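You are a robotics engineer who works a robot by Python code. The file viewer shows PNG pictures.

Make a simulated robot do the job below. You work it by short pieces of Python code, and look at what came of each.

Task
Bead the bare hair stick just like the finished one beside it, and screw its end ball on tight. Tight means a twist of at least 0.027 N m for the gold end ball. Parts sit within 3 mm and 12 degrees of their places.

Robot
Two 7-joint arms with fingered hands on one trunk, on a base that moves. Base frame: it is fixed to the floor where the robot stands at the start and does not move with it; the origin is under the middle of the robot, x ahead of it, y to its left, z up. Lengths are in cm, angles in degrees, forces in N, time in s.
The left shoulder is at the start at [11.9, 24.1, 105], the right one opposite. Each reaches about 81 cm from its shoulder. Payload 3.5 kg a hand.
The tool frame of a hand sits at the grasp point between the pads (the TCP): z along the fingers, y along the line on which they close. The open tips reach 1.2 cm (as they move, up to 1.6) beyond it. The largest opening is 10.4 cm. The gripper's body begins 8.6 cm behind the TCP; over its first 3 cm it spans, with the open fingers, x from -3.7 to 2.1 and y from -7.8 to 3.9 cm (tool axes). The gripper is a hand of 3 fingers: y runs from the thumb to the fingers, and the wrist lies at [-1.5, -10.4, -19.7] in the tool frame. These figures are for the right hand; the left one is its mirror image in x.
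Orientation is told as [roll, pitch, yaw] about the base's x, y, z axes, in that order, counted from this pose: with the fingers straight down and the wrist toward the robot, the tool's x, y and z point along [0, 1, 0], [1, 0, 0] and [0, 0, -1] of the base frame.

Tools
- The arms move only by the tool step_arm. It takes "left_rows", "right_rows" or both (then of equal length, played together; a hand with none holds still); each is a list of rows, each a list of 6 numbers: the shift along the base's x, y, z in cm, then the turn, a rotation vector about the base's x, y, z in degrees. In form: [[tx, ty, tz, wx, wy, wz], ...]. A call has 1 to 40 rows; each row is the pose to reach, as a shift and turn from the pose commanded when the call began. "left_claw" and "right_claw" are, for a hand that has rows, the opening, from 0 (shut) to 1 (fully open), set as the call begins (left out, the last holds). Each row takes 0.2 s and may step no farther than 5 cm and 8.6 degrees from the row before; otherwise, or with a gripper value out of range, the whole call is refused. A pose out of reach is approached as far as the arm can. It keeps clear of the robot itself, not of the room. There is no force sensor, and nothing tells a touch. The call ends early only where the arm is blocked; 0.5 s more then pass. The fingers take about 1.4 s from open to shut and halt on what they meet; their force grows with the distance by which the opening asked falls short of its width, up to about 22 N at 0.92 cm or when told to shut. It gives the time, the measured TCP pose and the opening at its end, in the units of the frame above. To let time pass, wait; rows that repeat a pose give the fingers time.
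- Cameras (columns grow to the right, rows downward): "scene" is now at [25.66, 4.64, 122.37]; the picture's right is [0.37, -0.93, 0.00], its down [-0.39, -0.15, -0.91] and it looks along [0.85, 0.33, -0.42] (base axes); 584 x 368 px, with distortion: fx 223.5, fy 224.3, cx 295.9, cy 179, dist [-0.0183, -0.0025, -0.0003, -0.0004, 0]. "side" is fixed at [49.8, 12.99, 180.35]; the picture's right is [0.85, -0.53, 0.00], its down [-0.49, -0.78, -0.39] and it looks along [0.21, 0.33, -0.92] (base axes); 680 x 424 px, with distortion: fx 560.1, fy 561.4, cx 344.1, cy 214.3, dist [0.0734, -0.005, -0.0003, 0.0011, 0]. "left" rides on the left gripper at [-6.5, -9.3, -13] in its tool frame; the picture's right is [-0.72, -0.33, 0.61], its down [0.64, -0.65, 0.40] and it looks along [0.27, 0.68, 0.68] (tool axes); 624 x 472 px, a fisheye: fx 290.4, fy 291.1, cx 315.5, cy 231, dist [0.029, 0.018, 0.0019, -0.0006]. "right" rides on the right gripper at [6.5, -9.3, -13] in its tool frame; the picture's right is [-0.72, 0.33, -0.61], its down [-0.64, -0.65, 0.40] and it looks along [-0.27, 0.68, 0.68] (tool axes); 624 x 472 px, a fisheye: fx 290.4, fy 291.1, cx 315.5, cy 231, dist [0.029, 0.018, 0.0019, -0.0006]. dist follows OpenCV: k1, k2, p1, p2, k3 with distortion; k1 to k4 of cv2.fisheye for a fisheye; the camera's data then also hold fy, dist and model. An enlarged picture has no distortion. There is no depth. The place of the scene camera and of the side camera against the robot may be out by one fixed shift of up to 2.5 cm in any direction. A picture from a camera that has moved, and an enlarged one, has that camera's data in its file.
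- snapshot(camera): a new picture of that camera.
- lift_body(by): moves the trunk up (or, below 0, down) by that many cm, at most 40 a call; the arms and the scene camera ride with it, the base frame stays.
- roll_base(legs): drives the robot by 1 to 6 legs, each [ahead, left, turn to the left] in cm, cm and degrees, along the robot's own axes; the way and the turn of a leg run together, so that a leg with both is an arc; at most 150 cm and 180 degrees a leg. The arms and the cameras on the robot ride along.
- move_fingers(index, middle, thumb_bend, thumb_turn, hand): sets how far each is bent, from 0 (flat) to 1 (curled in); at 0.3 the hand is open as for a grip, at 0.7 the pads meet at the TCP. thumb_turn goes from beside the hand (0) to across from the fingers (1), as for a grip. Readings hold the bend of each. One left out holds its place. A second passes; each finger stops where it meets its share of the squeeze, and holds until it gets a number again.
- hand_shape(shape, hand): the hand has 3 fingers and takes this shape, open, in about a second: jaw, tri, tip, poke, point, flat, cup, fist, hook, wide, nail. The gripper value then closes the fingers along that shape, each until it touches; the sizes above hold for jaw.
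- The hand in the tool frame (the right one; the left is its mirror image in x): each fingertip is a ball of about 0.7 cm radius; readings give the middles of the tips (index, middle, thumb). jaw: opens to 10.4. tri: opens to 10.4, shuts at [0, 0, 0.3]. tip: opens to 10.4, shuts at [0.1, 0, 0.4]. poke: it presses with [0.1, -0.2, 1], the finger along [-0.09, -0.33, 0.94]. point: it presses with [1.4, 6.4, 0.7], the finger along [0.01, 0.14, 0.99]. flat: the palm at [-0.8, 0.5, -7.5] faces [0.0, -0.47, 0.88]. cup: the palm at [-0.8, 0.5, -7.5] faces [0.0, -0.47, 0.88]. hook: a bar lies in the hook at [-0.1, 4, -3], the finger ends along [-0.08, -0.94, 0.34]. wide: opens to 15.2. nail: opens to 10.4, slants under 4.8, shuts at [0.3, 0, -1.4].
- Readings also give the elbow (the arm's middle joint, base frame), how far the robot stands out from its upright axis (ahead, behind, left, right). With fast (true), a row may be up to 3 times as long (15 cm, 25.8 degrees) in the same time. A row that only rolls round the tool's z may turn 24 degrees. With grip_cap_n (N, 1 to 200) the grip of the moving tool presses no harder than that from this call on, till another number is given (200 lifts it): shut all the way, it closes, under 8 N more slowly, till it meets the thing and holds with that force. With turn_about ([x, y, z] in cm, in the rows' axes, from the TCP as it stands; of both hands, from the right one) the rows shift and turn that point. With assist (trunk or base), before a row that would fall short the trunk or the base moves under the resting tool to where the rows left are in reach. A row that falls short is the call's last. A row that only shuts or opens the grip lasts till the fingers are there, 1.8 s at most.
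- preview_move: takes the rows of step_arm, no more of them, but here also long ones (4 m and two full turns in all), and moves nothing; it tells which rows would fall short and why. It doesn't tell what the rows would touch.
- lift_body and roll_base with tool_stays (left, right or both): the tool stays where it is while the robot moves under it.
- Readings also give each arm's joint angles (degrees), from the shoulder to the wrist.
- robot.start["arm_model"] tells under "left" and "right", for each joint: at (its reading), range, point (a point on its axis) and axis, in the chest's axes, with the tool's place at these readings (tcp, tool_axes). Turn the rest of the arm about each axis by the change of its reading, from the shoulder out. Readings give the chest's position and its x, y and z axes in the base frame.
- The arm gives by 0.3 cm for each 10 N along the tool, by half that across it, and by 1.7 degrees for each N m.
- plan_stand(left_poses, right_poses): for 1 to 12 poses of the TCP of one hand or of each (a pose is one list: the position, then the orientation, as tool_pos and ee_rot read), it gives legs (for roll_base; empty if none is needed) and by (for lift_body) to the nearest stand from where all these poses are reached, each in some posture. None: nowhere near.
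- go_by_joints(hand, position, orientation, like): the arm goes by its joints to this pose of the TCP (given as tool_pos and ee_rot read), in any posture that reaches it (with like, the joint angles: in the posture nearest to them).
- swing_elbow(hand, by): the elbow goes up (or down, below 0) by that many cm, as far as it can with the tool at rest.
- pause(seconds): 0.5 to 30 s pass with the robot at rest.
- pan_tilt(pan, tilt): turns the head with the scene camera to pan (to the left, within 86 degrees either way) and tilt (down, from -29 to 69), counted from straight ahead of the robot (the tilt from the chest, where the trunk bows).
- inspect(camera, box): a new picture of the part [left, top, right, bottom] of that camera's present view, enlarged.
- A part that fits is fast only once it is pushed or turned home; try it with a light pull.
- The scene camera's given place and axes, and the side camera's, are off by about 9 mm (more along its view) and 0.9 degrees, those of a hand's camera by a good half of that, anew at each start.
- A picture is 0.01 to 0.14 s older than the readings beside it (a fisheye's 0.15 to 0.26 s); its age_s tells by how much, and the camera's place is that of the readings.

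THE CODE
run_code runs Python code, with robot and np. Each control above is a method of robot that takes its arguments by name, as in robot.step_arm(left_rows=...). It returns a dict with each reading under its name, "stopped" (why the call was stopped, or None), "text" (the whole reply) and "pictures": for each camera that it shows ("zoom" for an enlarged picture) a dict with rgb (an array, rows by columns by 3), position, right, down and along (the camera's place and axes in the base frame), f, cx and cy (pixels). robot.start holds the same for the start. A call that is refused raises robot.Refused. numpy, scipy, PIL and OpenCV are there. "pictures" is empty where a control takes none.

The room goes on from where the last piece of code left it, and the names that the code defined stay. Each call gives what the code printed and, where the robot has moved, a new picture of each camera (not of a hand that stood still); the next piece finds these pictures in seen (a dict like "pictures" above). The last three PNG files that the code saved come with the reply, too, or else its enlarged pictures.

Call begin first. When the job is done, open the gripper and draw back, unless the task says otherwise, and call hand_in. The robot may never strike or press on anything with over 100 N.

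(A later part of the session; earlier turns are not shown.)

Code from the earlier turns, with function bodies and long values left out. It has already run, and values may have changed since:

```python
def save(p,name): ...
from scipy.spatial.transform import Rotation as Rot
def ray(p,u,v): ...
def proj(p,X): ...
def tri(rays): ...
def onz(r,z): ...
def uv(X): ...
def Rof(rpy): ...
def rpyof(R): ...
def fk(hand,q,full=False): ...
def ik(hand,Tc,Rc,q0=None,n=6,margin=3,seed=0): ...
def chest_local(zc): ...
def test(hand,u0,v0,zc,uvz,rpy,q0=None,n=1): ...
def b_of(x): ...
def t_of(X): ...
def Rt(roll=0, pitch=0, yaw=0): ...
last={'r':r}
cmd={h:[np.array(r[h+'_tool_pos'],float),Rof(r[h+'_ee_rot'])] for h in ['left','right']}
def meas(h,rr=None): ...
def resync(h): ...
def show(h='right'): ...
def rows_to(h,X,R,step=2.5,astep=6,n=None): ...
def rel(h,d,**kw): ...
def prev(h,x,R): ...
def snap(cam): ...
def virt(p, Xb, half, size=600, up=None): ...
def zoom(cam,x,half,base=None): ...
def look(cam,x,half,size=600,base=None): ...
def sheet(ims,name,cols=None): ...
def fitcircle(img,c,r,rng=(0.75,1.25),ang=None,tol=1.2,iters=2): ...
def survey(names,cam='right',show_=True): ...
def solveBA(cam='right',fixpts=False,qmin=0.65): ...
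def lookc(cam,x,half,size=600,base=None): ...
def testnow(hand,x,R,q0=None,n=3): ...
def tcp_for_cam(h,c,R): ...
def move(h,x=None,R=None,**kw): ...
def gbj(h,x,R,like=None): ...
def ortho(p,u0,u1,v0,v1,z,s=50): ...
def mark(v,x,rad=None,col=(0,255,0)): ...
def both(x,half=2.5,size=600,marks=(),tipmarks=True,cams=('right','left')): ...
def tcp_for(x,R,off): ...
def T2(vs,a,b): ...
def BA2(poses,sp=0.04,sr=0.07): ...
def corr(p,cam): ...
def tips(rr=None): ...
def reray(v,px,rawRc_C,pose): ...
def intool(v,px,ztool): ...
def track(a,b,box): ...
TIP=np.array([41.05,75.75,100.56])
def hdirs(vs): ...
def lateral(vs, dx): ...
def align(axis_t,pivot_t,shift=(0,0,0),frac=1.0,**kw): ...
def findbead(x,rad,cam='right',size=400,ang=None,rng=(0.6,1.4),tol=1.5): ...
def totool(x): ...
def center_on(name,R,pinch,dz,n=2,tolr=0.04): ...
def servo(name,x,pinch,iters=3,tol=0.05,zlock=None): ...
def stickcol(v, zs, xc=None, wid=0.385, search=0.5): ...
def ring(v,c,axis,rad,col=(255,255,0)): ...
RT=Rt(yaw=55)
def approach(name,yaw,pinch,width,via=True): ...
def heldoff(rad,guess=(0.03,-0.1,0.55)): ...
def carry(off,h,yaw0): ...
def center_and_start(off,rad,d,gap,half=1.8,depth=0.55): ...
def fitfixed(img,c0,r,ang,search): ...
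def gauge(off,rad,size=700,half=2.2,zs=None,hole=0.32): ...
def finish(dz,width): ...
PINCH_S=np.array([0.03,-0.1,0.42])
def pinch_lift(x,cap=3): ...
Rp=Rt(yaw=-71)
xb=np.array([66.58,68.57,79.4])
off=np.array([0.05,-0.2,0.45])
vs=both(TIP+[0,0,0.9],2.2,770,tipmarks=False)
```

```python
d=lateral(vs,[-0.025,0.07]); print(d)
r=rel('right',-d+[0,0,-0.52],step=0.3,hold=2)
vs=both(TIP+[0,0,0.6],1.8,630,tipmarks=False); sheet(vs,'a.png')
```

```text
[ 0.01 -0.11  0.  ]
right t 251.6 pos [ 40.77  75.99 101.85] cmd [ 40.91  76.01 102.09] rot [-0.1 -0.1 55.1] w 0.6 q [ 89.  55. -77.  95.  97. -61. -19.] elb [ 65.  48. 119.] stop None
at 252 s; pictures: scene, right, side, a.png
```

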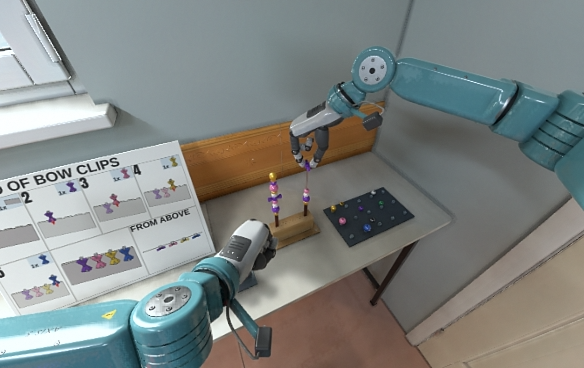

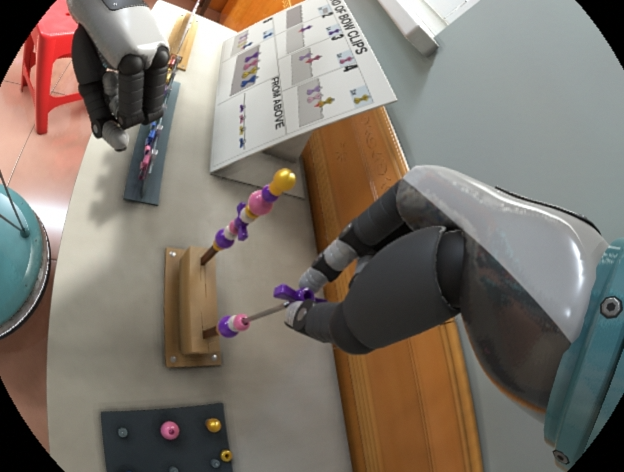

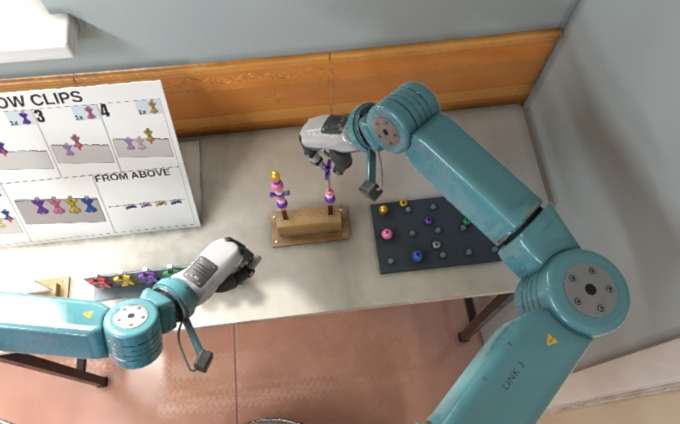

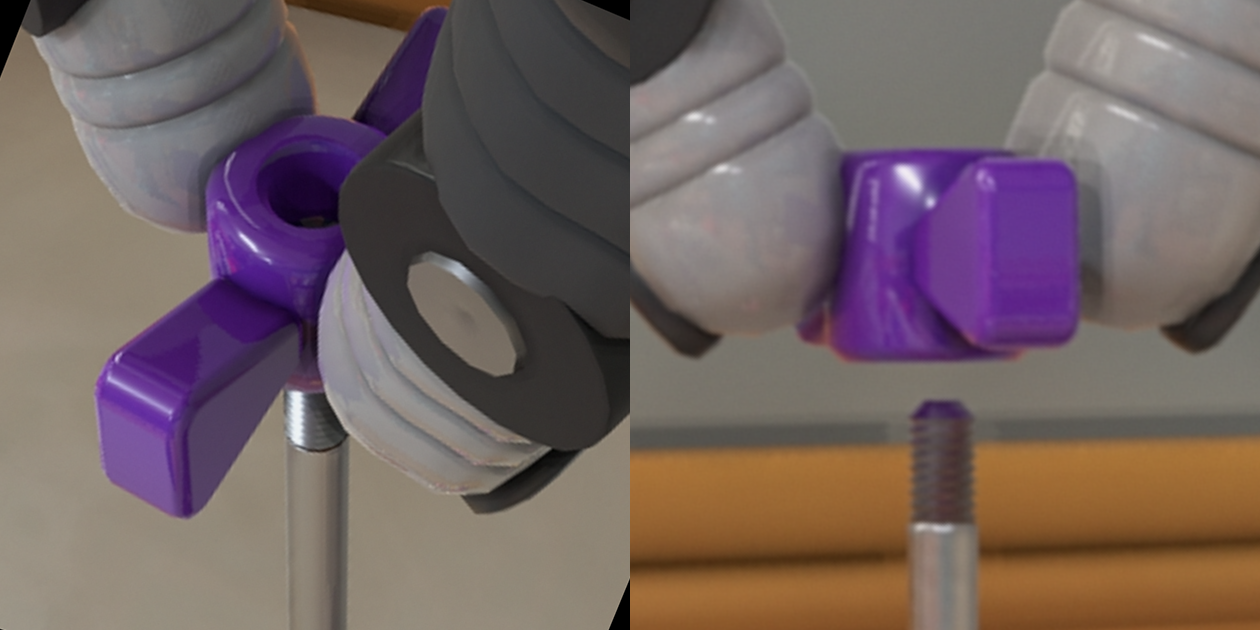

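```python
d=lateral(vs,[-0.01,-0.035])
r=rel('right',-d+[0,0,-0.8],step=0.15,hold=2)
vs=both(TIP+[0,0,0],1.8,630,tipmarks=False); sheet(vs,'a.png')
```

```text
right t 253.3 pos [ 40.88  75.98 101.1 ] cmd [ 40.93  75.98 101.29] rot [-0.1 -0.1 55.1] w 0.6 q [ 88.  56. -77.  95.  97. -60. -19.] elb [ 65.  48. 118.] stop None
at 253 s; pictures: scene, right, side, a.png
```

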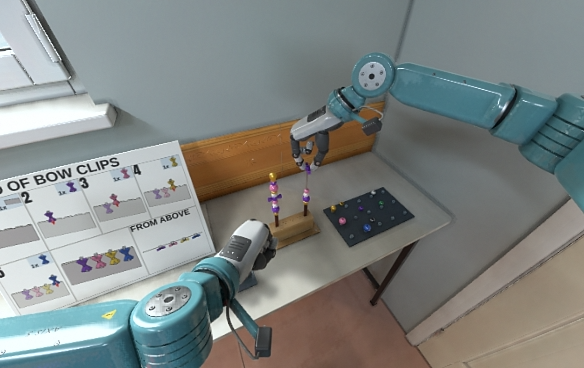

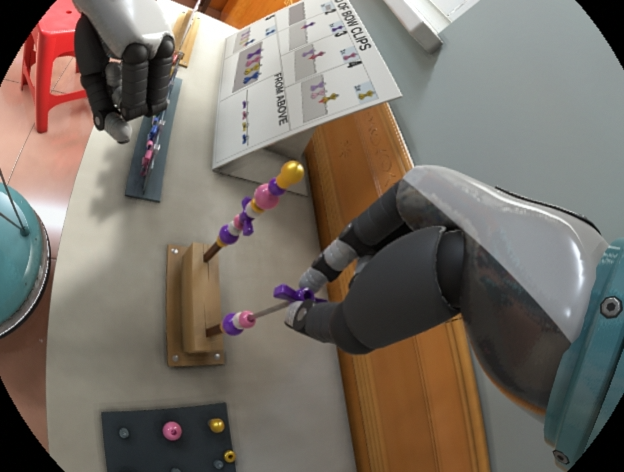

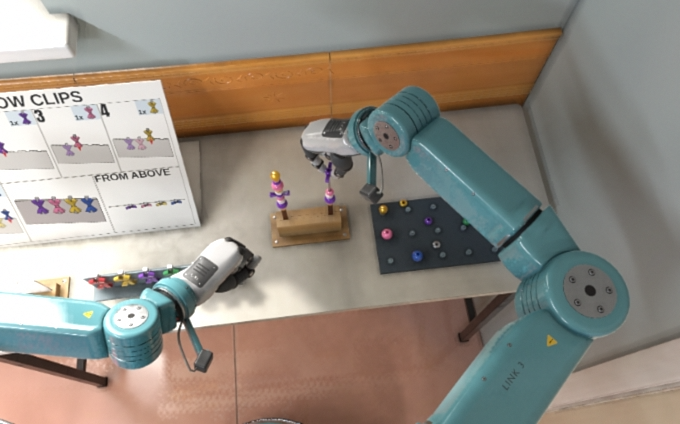

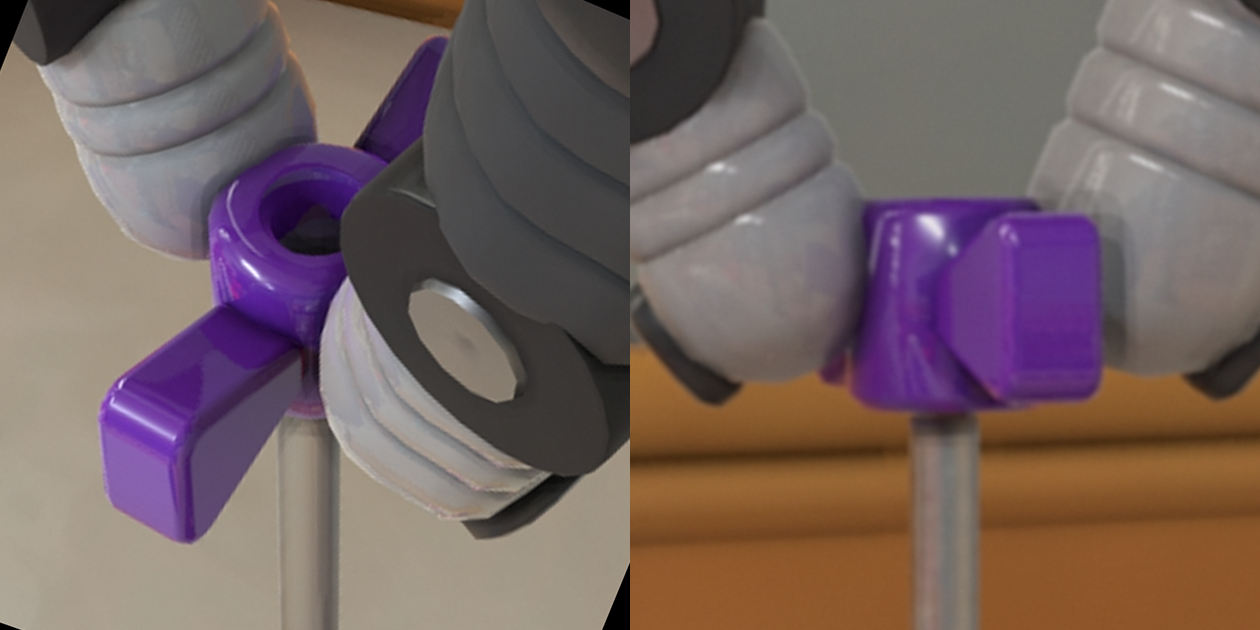

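```python
def spin(deg,off,dz=0,astep=5,claw=None,hold=2,quiet=False,shift=(0,0,0),**kw):
    X,R=cmd['right']; p=X+R@off; n=int(max(1,np.ceil(abs(deg)/astep))); rows=[]
    for k in range(1,n+1):
        Q=Rot.from_rotvec([0,0,deg*k/n],degrees=True).as_matrix(); Xk=p+Q@(X-p)+np.array([0,0,dz*k/n])+b_of(shift)*k/n
        rows.append([float(v) for v in np.r_[Xk-X,0,0,deg*k/n]])
    rows+=[rows[-1]]*hold
    a={} if claw is None else {'right_claw':claw}
    rr=robot.step_arm(right_rows=rows,**a,**kw); last['r']=rr; cmd['right']=[Xk,Q@R]
    if rr['stopped'] or any('out of reach' in k for k in rr):
        print('PROBLEM',rr['text']); resync('right'); rr['stopped']=rr['stopped'] or 'short'
    if not quiet: show()
    return rr
r=rel('right',[-0.03,0,-0.9],step=0.2,hold=1)
offb=np.array([0.03,-0.17,0.45])
r=spin(-35,offb,astep=4)
va=both(TIP+[0,0,-0.8],2.2,600,tipmarks=False)
r=spin(-35,offb,astep=4)
vb=both(TIP+[0,0,-0.8],2.2,600,tipmarks=False); sheet(va+vb,'a.png',2)
```

```text
right t 254.6 pos [ 40.88  75.9  100.3 ] cmd [ 40.9   75.98 100.39] rot [-0.1 -0.1 55.1] w 0.6 q [ 87.  55. -78.  95.  96. -59. -19.] elb [ 65.  47. 118.] stop None
right t 256.9 pos [ 40.91  76.05 100.31] cmd [ 40.99  76.03 100.39] rot [ 0.2 -0.1 19.8] w 0.6 q [ 89.  57. -82. 109.  66. -62.  36.] elb [ 66.  47. 119.] stop None
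right t 259.2 pos [ 41.16  76.11 100.23] cmd [ 41.09  76.02 100.39] rot [  0.1   0.1 -14.8] w 0.6 q [ 90.  50. -83. 112.  51. -85.  78.] elb [ 63.  50. 119.] stop None
at 259 s; pictures: scene, right, side, a.png
```

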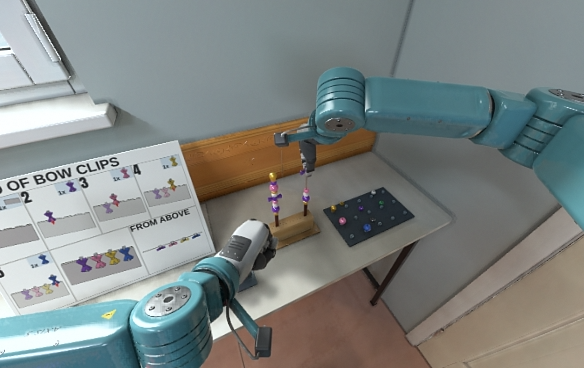

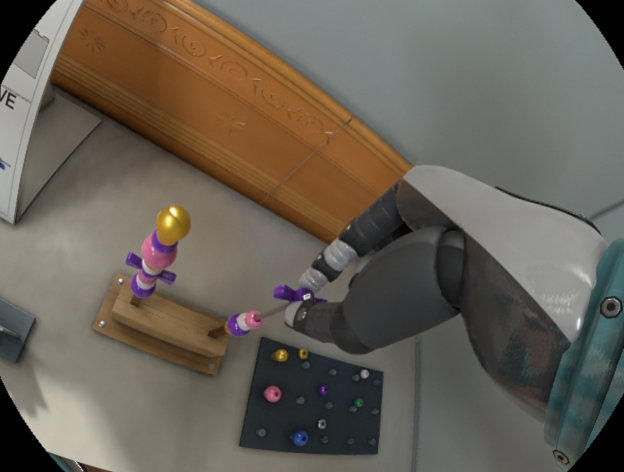

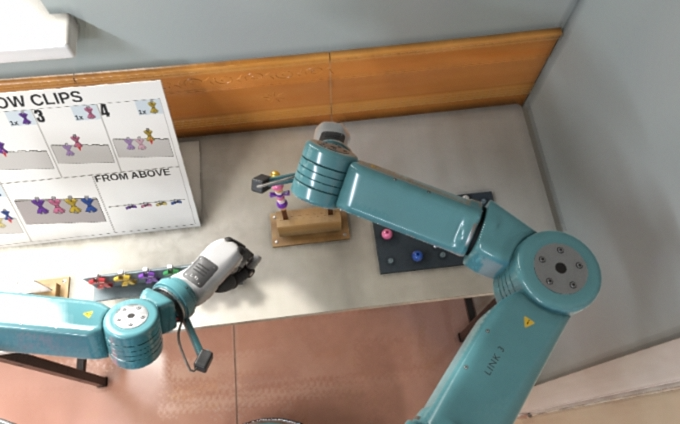

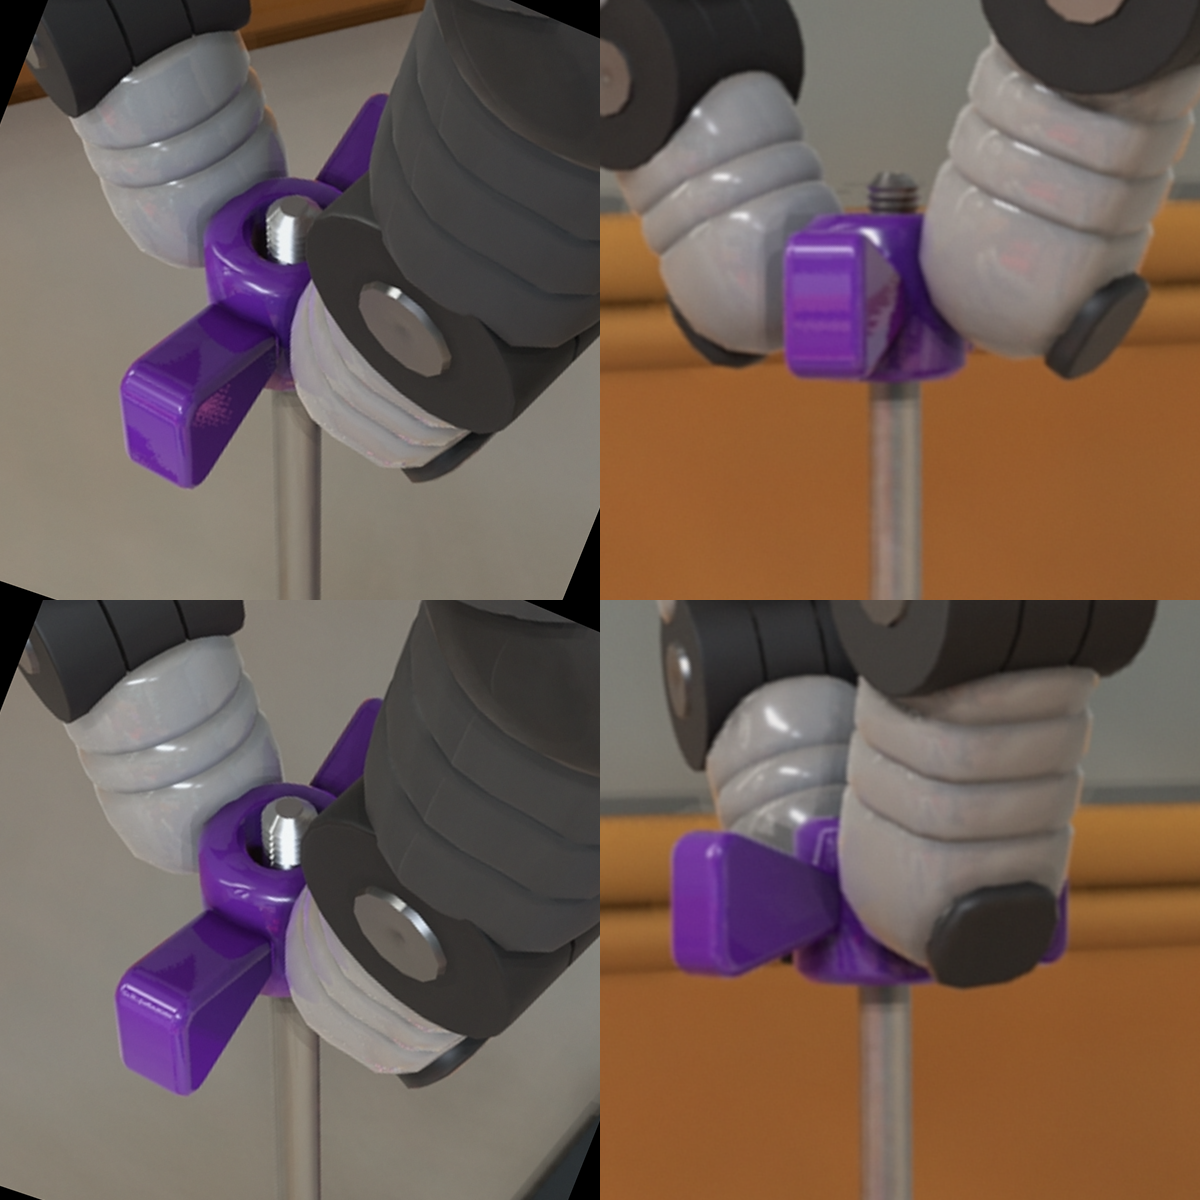

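```python
r=rel('right',[0.07,-0.1,0],hold=1,quiet=True)
r=rel('right',[0,0,-1.8],step=0.25,hold=2)
vb=both(TIP+[0,0,-2],2.5,500,tipmarks=False)
r=move('right',claw=2.4/10.4,hold=5)
r=rel('right',[0,0,7],step=1,hold=1)
sheet(vb+[lookc('left',[41,75.7,95],7,500)],'b.png')
def bowviews():
    b=snap('right'); out=[]
    for c in [np.array([32.6,75.62,94.5]),np.array([41.05,75.75,94.5])]:
        z=corr(zoom('right',c,3,corr(b,'right')),'right'); out.append(ortho(z,c[0]-2.5,c[0]+2.5,c[1]-2.5,c[1]+2.5,95.0,120))
    return out
r=move('right',[46,79,106],Rt(yaw=0),hold=2)
sheet(bowviews(),'a.png')
```

```text
right t 261.8 pos [41.11 75.97 98.53] cmd [41.16 75.92 98.59] rot [  0.2   0.1 -14.8] w 0.6 q [ 88.  50. -84. 112.  49. -83.  78.] elb [ 63.  50. 118.] stop None
right t 264.2 pos [41.11 75.96 98.53] cmd [41.16 75.92 98.59] rot [  0.2   0.1 -14.8] w 2.13 q [ 88.  50. -84. 112.  49. -83.  78.] elb [ 63.  50. 118.] stop None
right t 266.0 pos [ 40.98  75.76 105.5 ] cmd [ 41.16  75.92 105.59] rot [  0.2   0.1 -14.8] w 2.13 q [ 96.  49. -80. 112.  57. -90.  75.] elb [ 63.  50. 121.] stop None
right t 267.2 pos [ 45.99  78.91 106.1 ] cmd [ 46.  79. 106.] rot [-0.2  0.   0.2] w 2.13 q [ 95.  56. -78. 103.  64. -75.  48.] elb [ 66.  48. 120.] stop None
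at 267 s; pictures: scene, right, side, b.png, a.png
```

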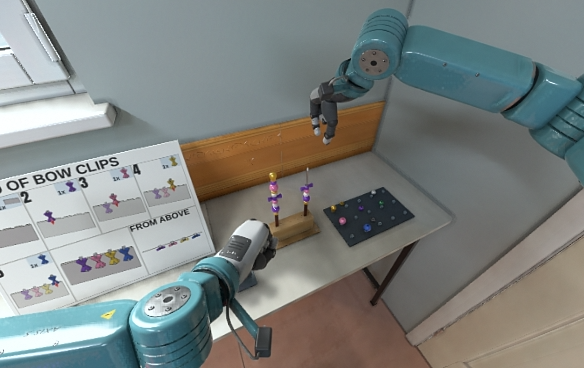

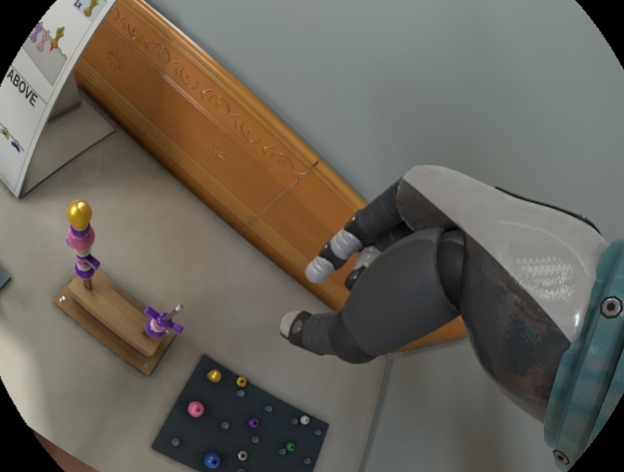

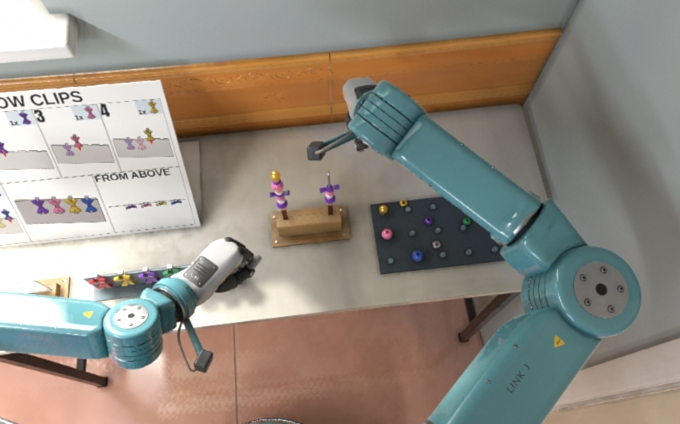

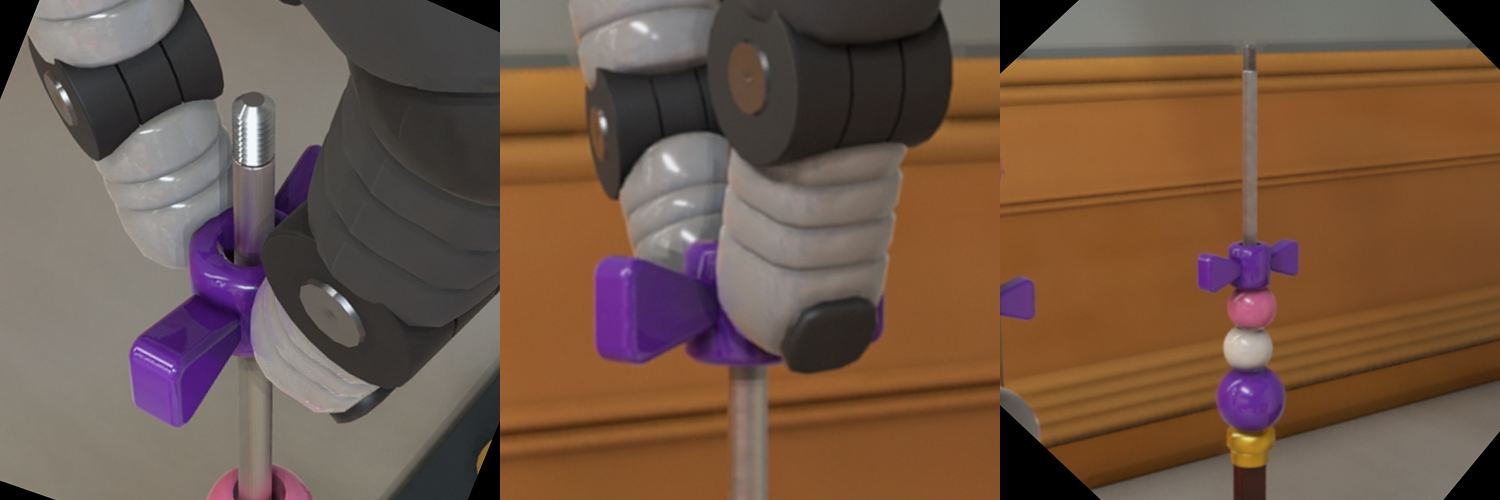

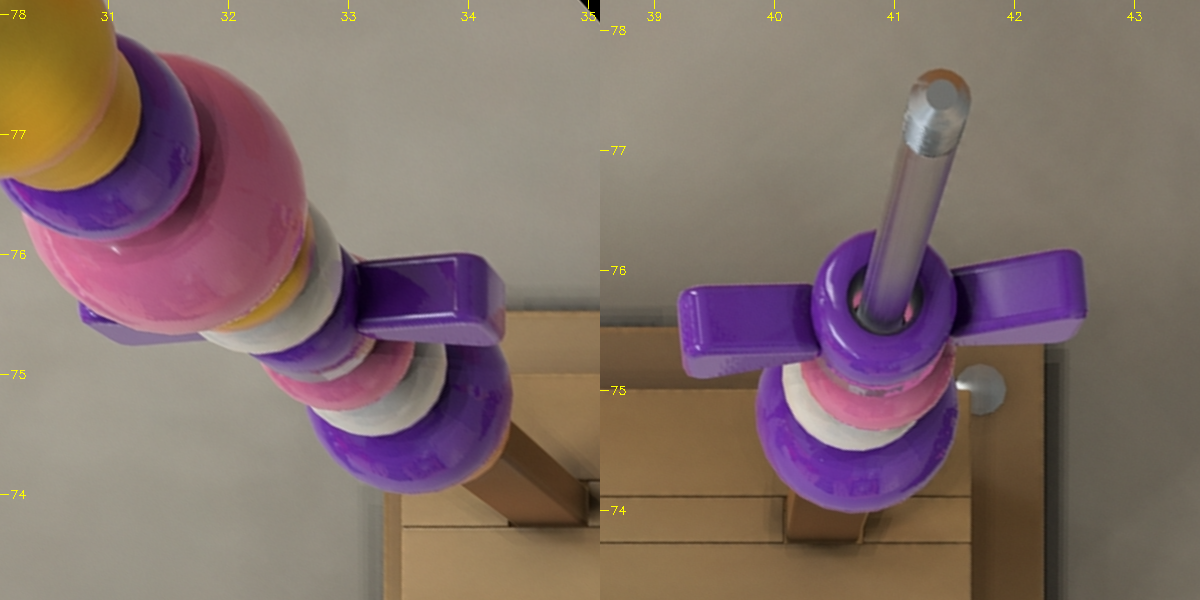

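```python
fb,ok=approach('white1',20,PINCH_S,2.4); x=fb['x']; print(last['r']['right_fingertips'])
va=both(x,2.5,600,tipmarks=False); sheet(va,'a.png')
```

```text
hover 0.8666666666666667 [67.94 77.81 79.43] [68.05 77.77 79.38]
white1 q 0.92 x [67.97 77.74 79.45] tool [ 0.02 -0.17  0.65] err [-0.01 -0.07 -0.02]
white1 q 0.93 x [67.98 77.7  79.54] tool [ 0.03 -0.14  0.58] err [ 0.   -0.04 -0.09]
right t 275.5 pos [67.84 77.85 79.88] cmd [67.98 77.81 79.96] rot [-0.1  0.2 20.2] w 2.13 q [ 61.  58. -74.  51. 114. -37. -47.] elb [ 66.  44. 111.] stop None
white1 q 1.00 x [67.89 77.79 79.38] tool [0.08 0.01 0.58] err [0.05 0.11 0.16]
white1 q 1.00 x [67.95 77.78 79.36] tool [-0.01 -0.13  0.44] err [-0.04 -0.03  0.02]
[[0.02, 1.95, 0.44], [-0.76, -0.22, -4.78], [0.04, -2.1, 0.29]]
at 276 s; pictures: scene, right, side, a.png
```

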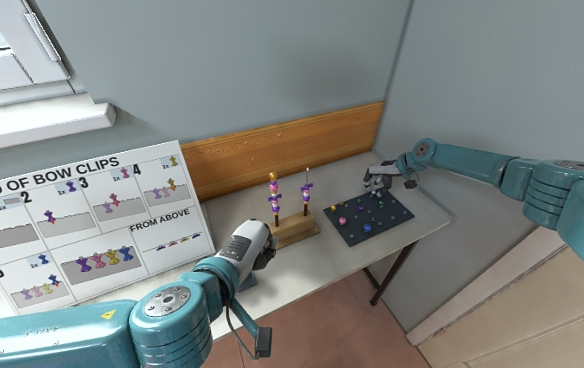

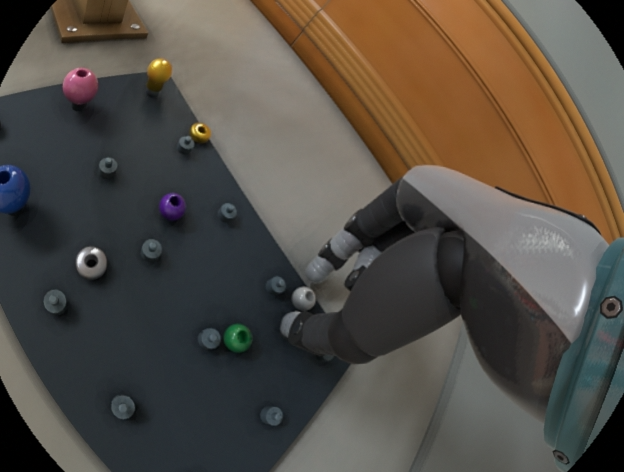

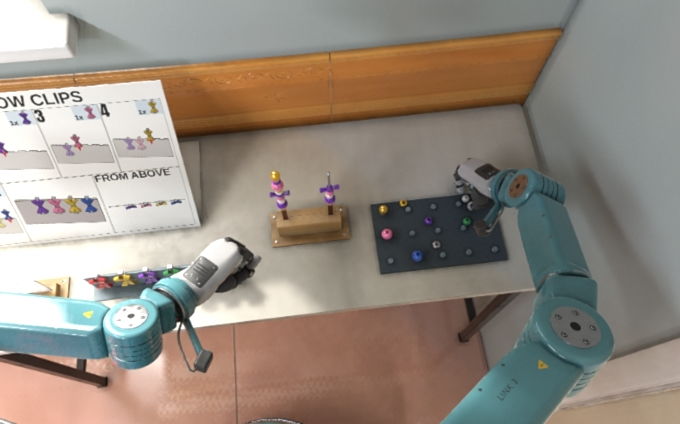

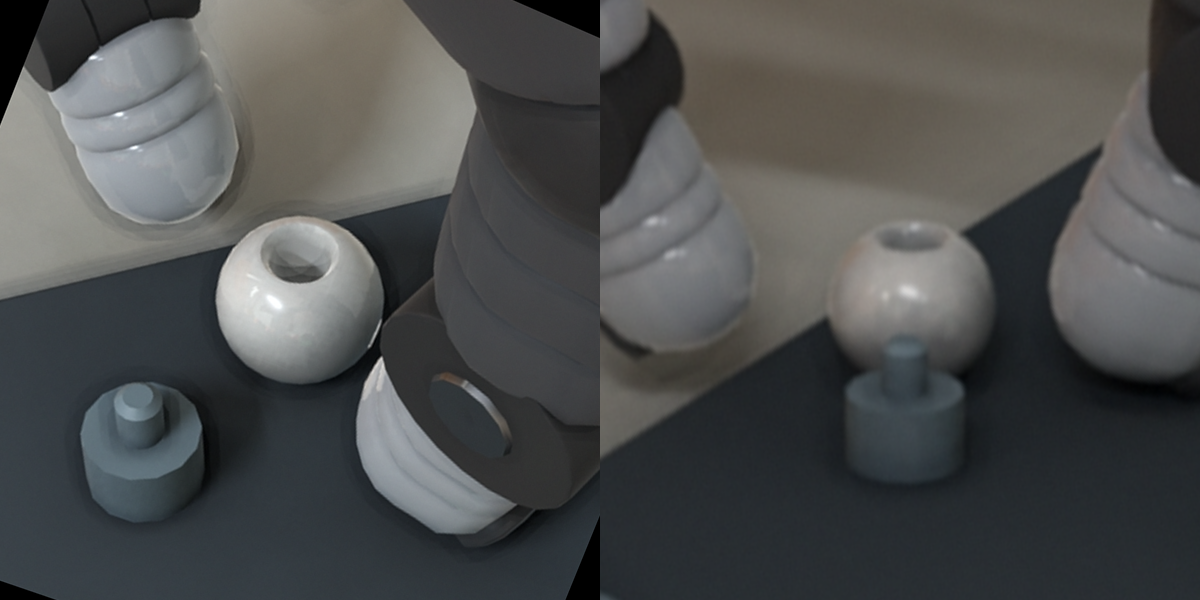

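```python
r=pinch_lift(x)
off=heldoff(0.698)
if r['right_gripper_width']>0.4 and abs(off[2]-0.5)<0.3:
    r=carry(off,1.5,20)
    vs,d=gauge(off,0.698,half=1.8); sheet(vs,'a.png')
```

```text
right t 277.9 pos [67.69 77.95 79.69] cmd [67.89 77.89 79.8 ] rot [ 0.  -0.1 20.1] w 0.51 q [ 62.  58. -74.  51. 113. -37. -47.] elb [ 66.  44. 111.] stop None
[[0.08, 1.12, 0.47], [-0.75, -0.41, -5.25], [-0.01, -1.44, 0.3]]
right t 279.3 pos [67.8  77.93 80.52] cmd [67.89 77.89 80.7 ] rot [ 0.   0.  20.1] w 0.52 q [ 62.  59. -74.  52. 112. -38. -46.] elb [ 67.  44. 111.] stop None
held at [-0.01 -0.25  0.47] q 0.9846153846153847
right t 287.5 pos [ 40.85  75.92 102.42] cmd [ 40.84  75.89 102.53] rot [-0.1  0.1 54.8] w 0.52 q [ 90.  55. -77.  95.  97. -62. -18.] elb [ 65.  48. 119.] stop None
right q 2.97 stick 0.034 dx -0.044 | left q 1.38 stick 0.006 dx -0.038 | offset [-0.05  0.    0.  ] centre over tip 1.22
at 288 s; pictures: scene, right, side, b.png, a.png
```

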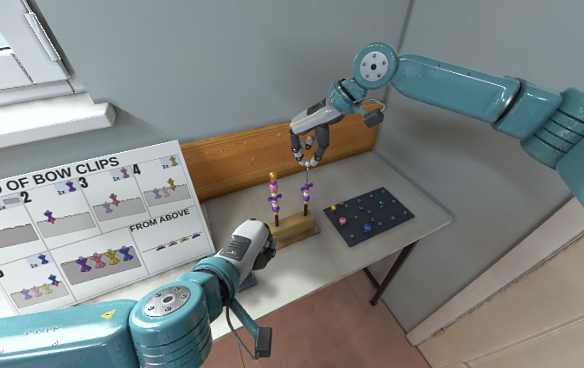

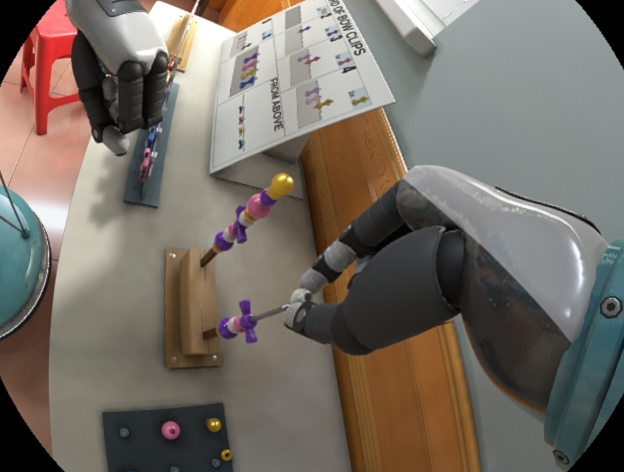

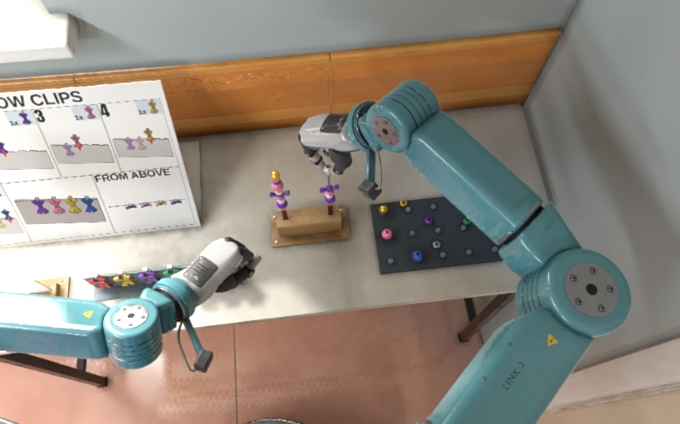

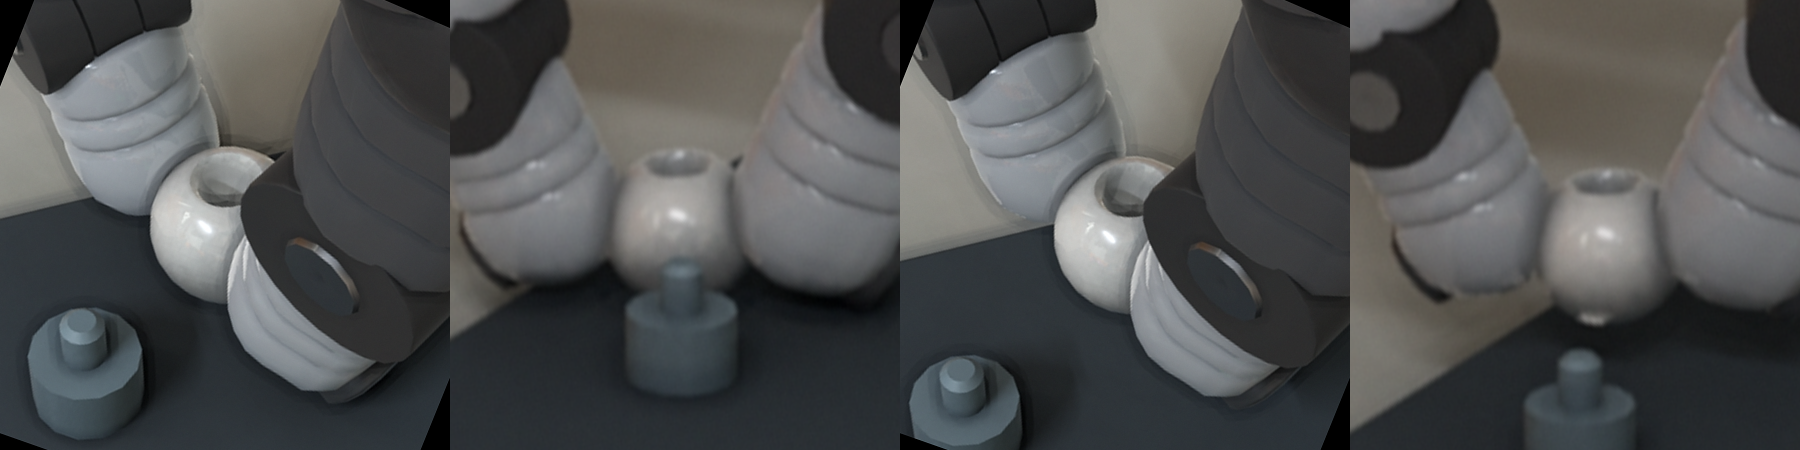

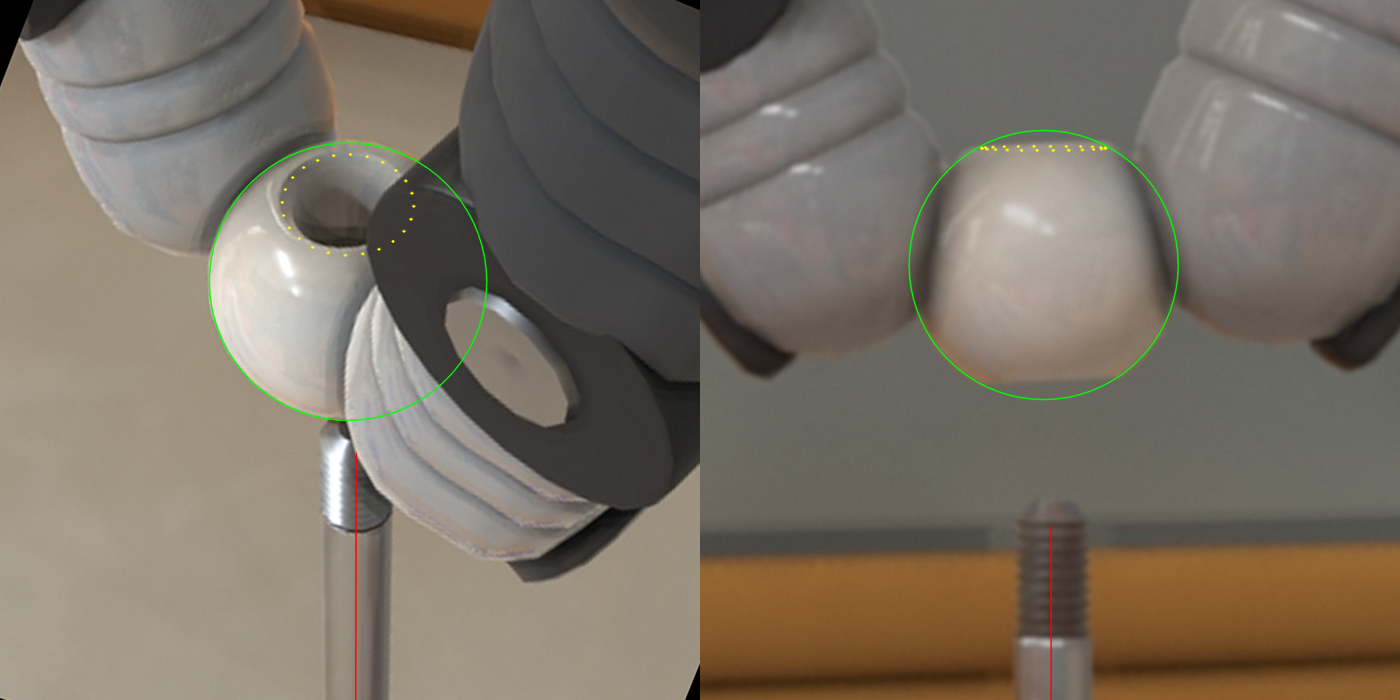

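```python
center_and_start(off,0.698,d*0.6,0.62)
```

```text
right q 3.09 stick 0.046 dx -0.031 | left q 1.42 stick 0.006 dx -0.014 | offset [-0.03 -0.01  0.  ] centre over tip 0.83
right t 289.9 pos [ 40.76  75.89 101.44] cmd [ 40.86  75.88 101.36] rot [-0.1  0.1 54.8] w 0.52 q [ 89.  56. -77.  95.  96. -61. -18.] elb [ 65.  48. 118.] stop None
right q 3.18 stick 0.030 dx -0.015 | left q 1.53 stick 0.002 dx -0.010 | offset [-0.01 -0.    0.  ] centre over tip 0.15
at 290 s; pictures: scene, right, side, a.png
```

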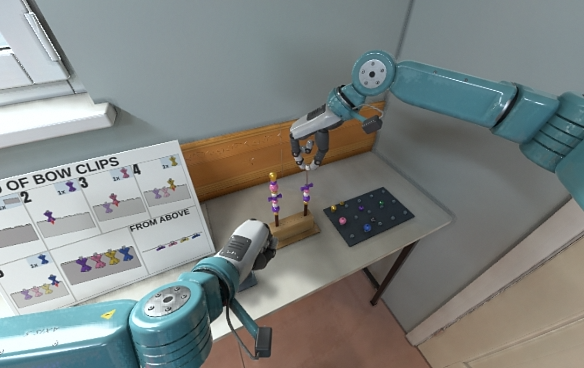

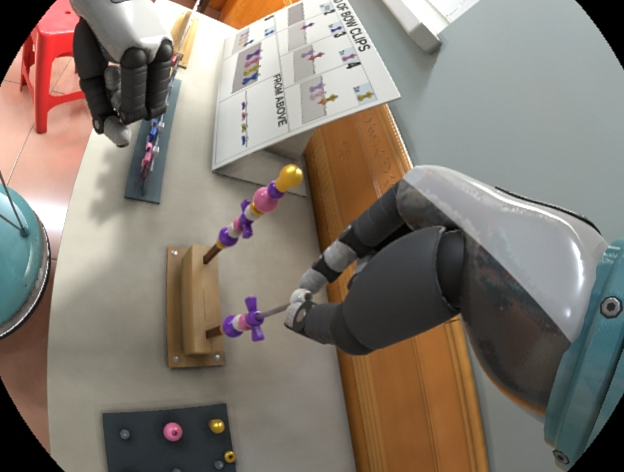

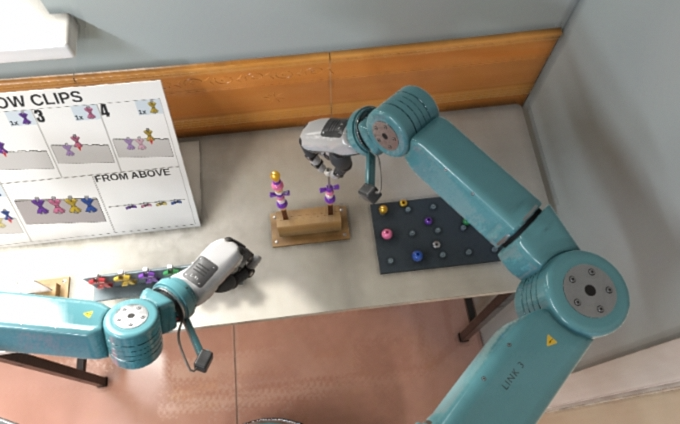

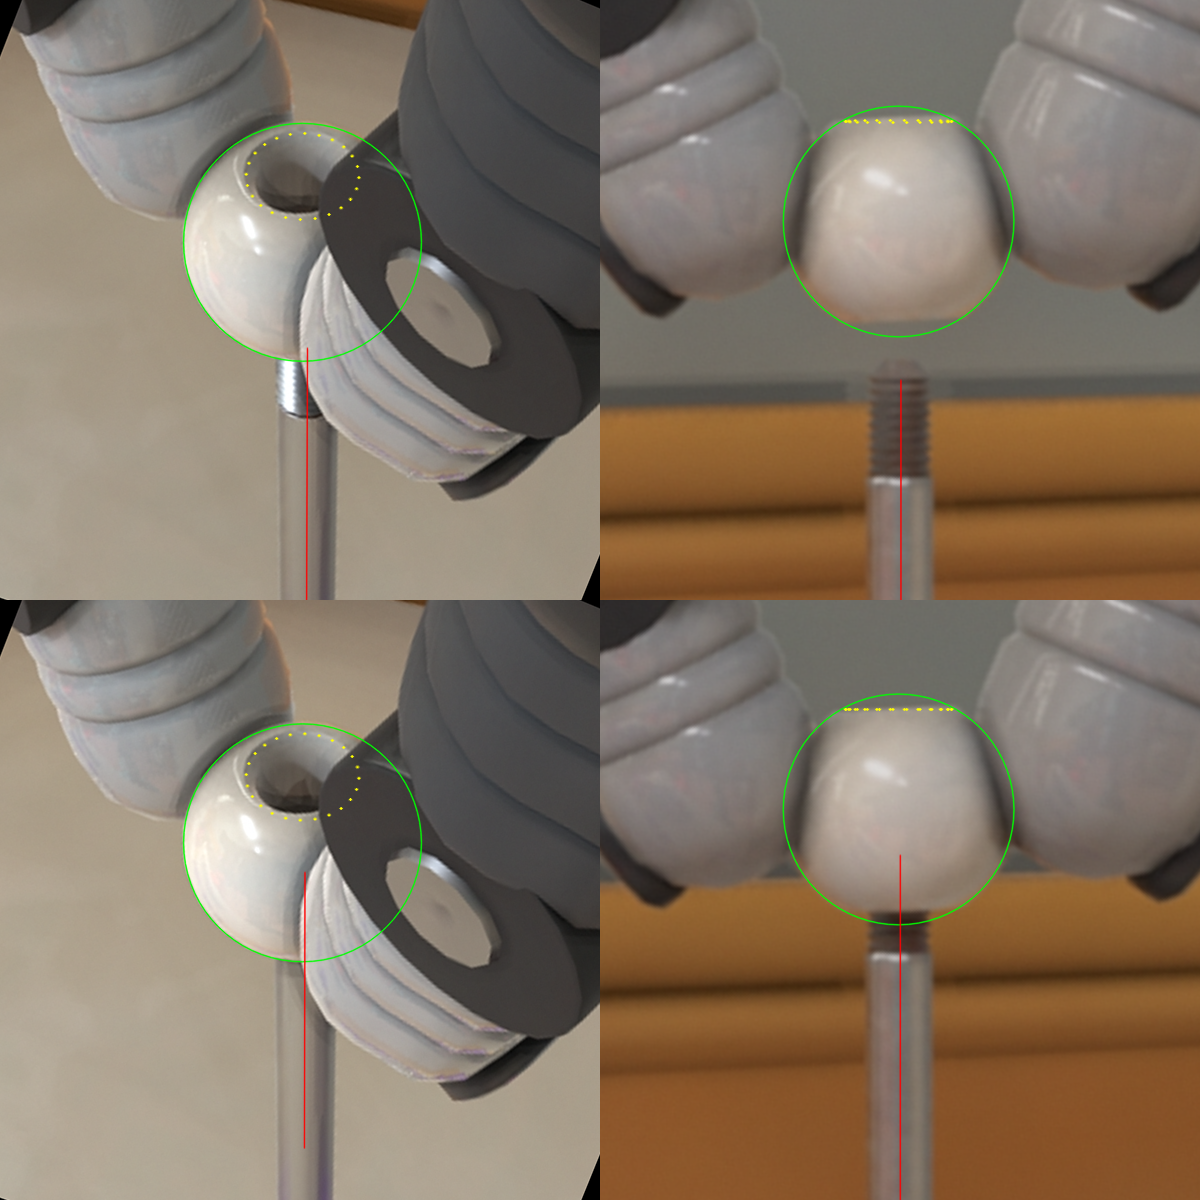

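```python
finish(2.6,2.4)
r=move('right',[52,76,105],Rt(yaw=20),quiet=True)
r=robot.hand_shape(shape='nail',hand='right'); last['r']=r
r=move('right',[58,77,95],Rt(yaw=0),claw=2.4/10.4,quiet=True)
Rp=Rt(yaw=-35); PN=np.array([0.25,-0.08,-0.9]); xs=np.array([55.62,78.3,79.05])
r=move('right',tcp_for(xs+[0,0,8],Rp,PN),Rp,hold=1)
r=move('right',tcp_for(xs+[0,0,3.3],Rp,PN),Rp,step=1,hold=2)
vs=both(xs+[-1.2,-1,1.5],4.5,780,[(xs,0.7)]); sheet(vs,'a.png')
```

```text
right t 297.0 pos [ 40.76  75.83 104.06] cmd [ 40.86  75.88 104.26] rot [-0.1  0.1 54.8] w 2.42 q [ 90.  55. -75.  95.  97. -65. -17.] elb [ 66.  48. 119.] stop None
right t 302.7 pos [55.99 78.17 85.98] cmd [55.87 78.22 86.15] rot [ -0.1   0.1 -35.1] w 2.48 q [ 74.  56. -85.  94.  38. -69.  85.] elb [ 66.  46. 113.] stop None
right t 304.2 pos [55.83 78.22 81.33] cmd [55.87 78.22 81.45] rot [ -0.2   0.3 -34.8] w 2.48 q [ 69.  53. -87.  88.  34. -63.  88.] elb [ 64.  47. 112.] stop None
at 304 s; pictures: scene, right, side, b.png, a.png
```

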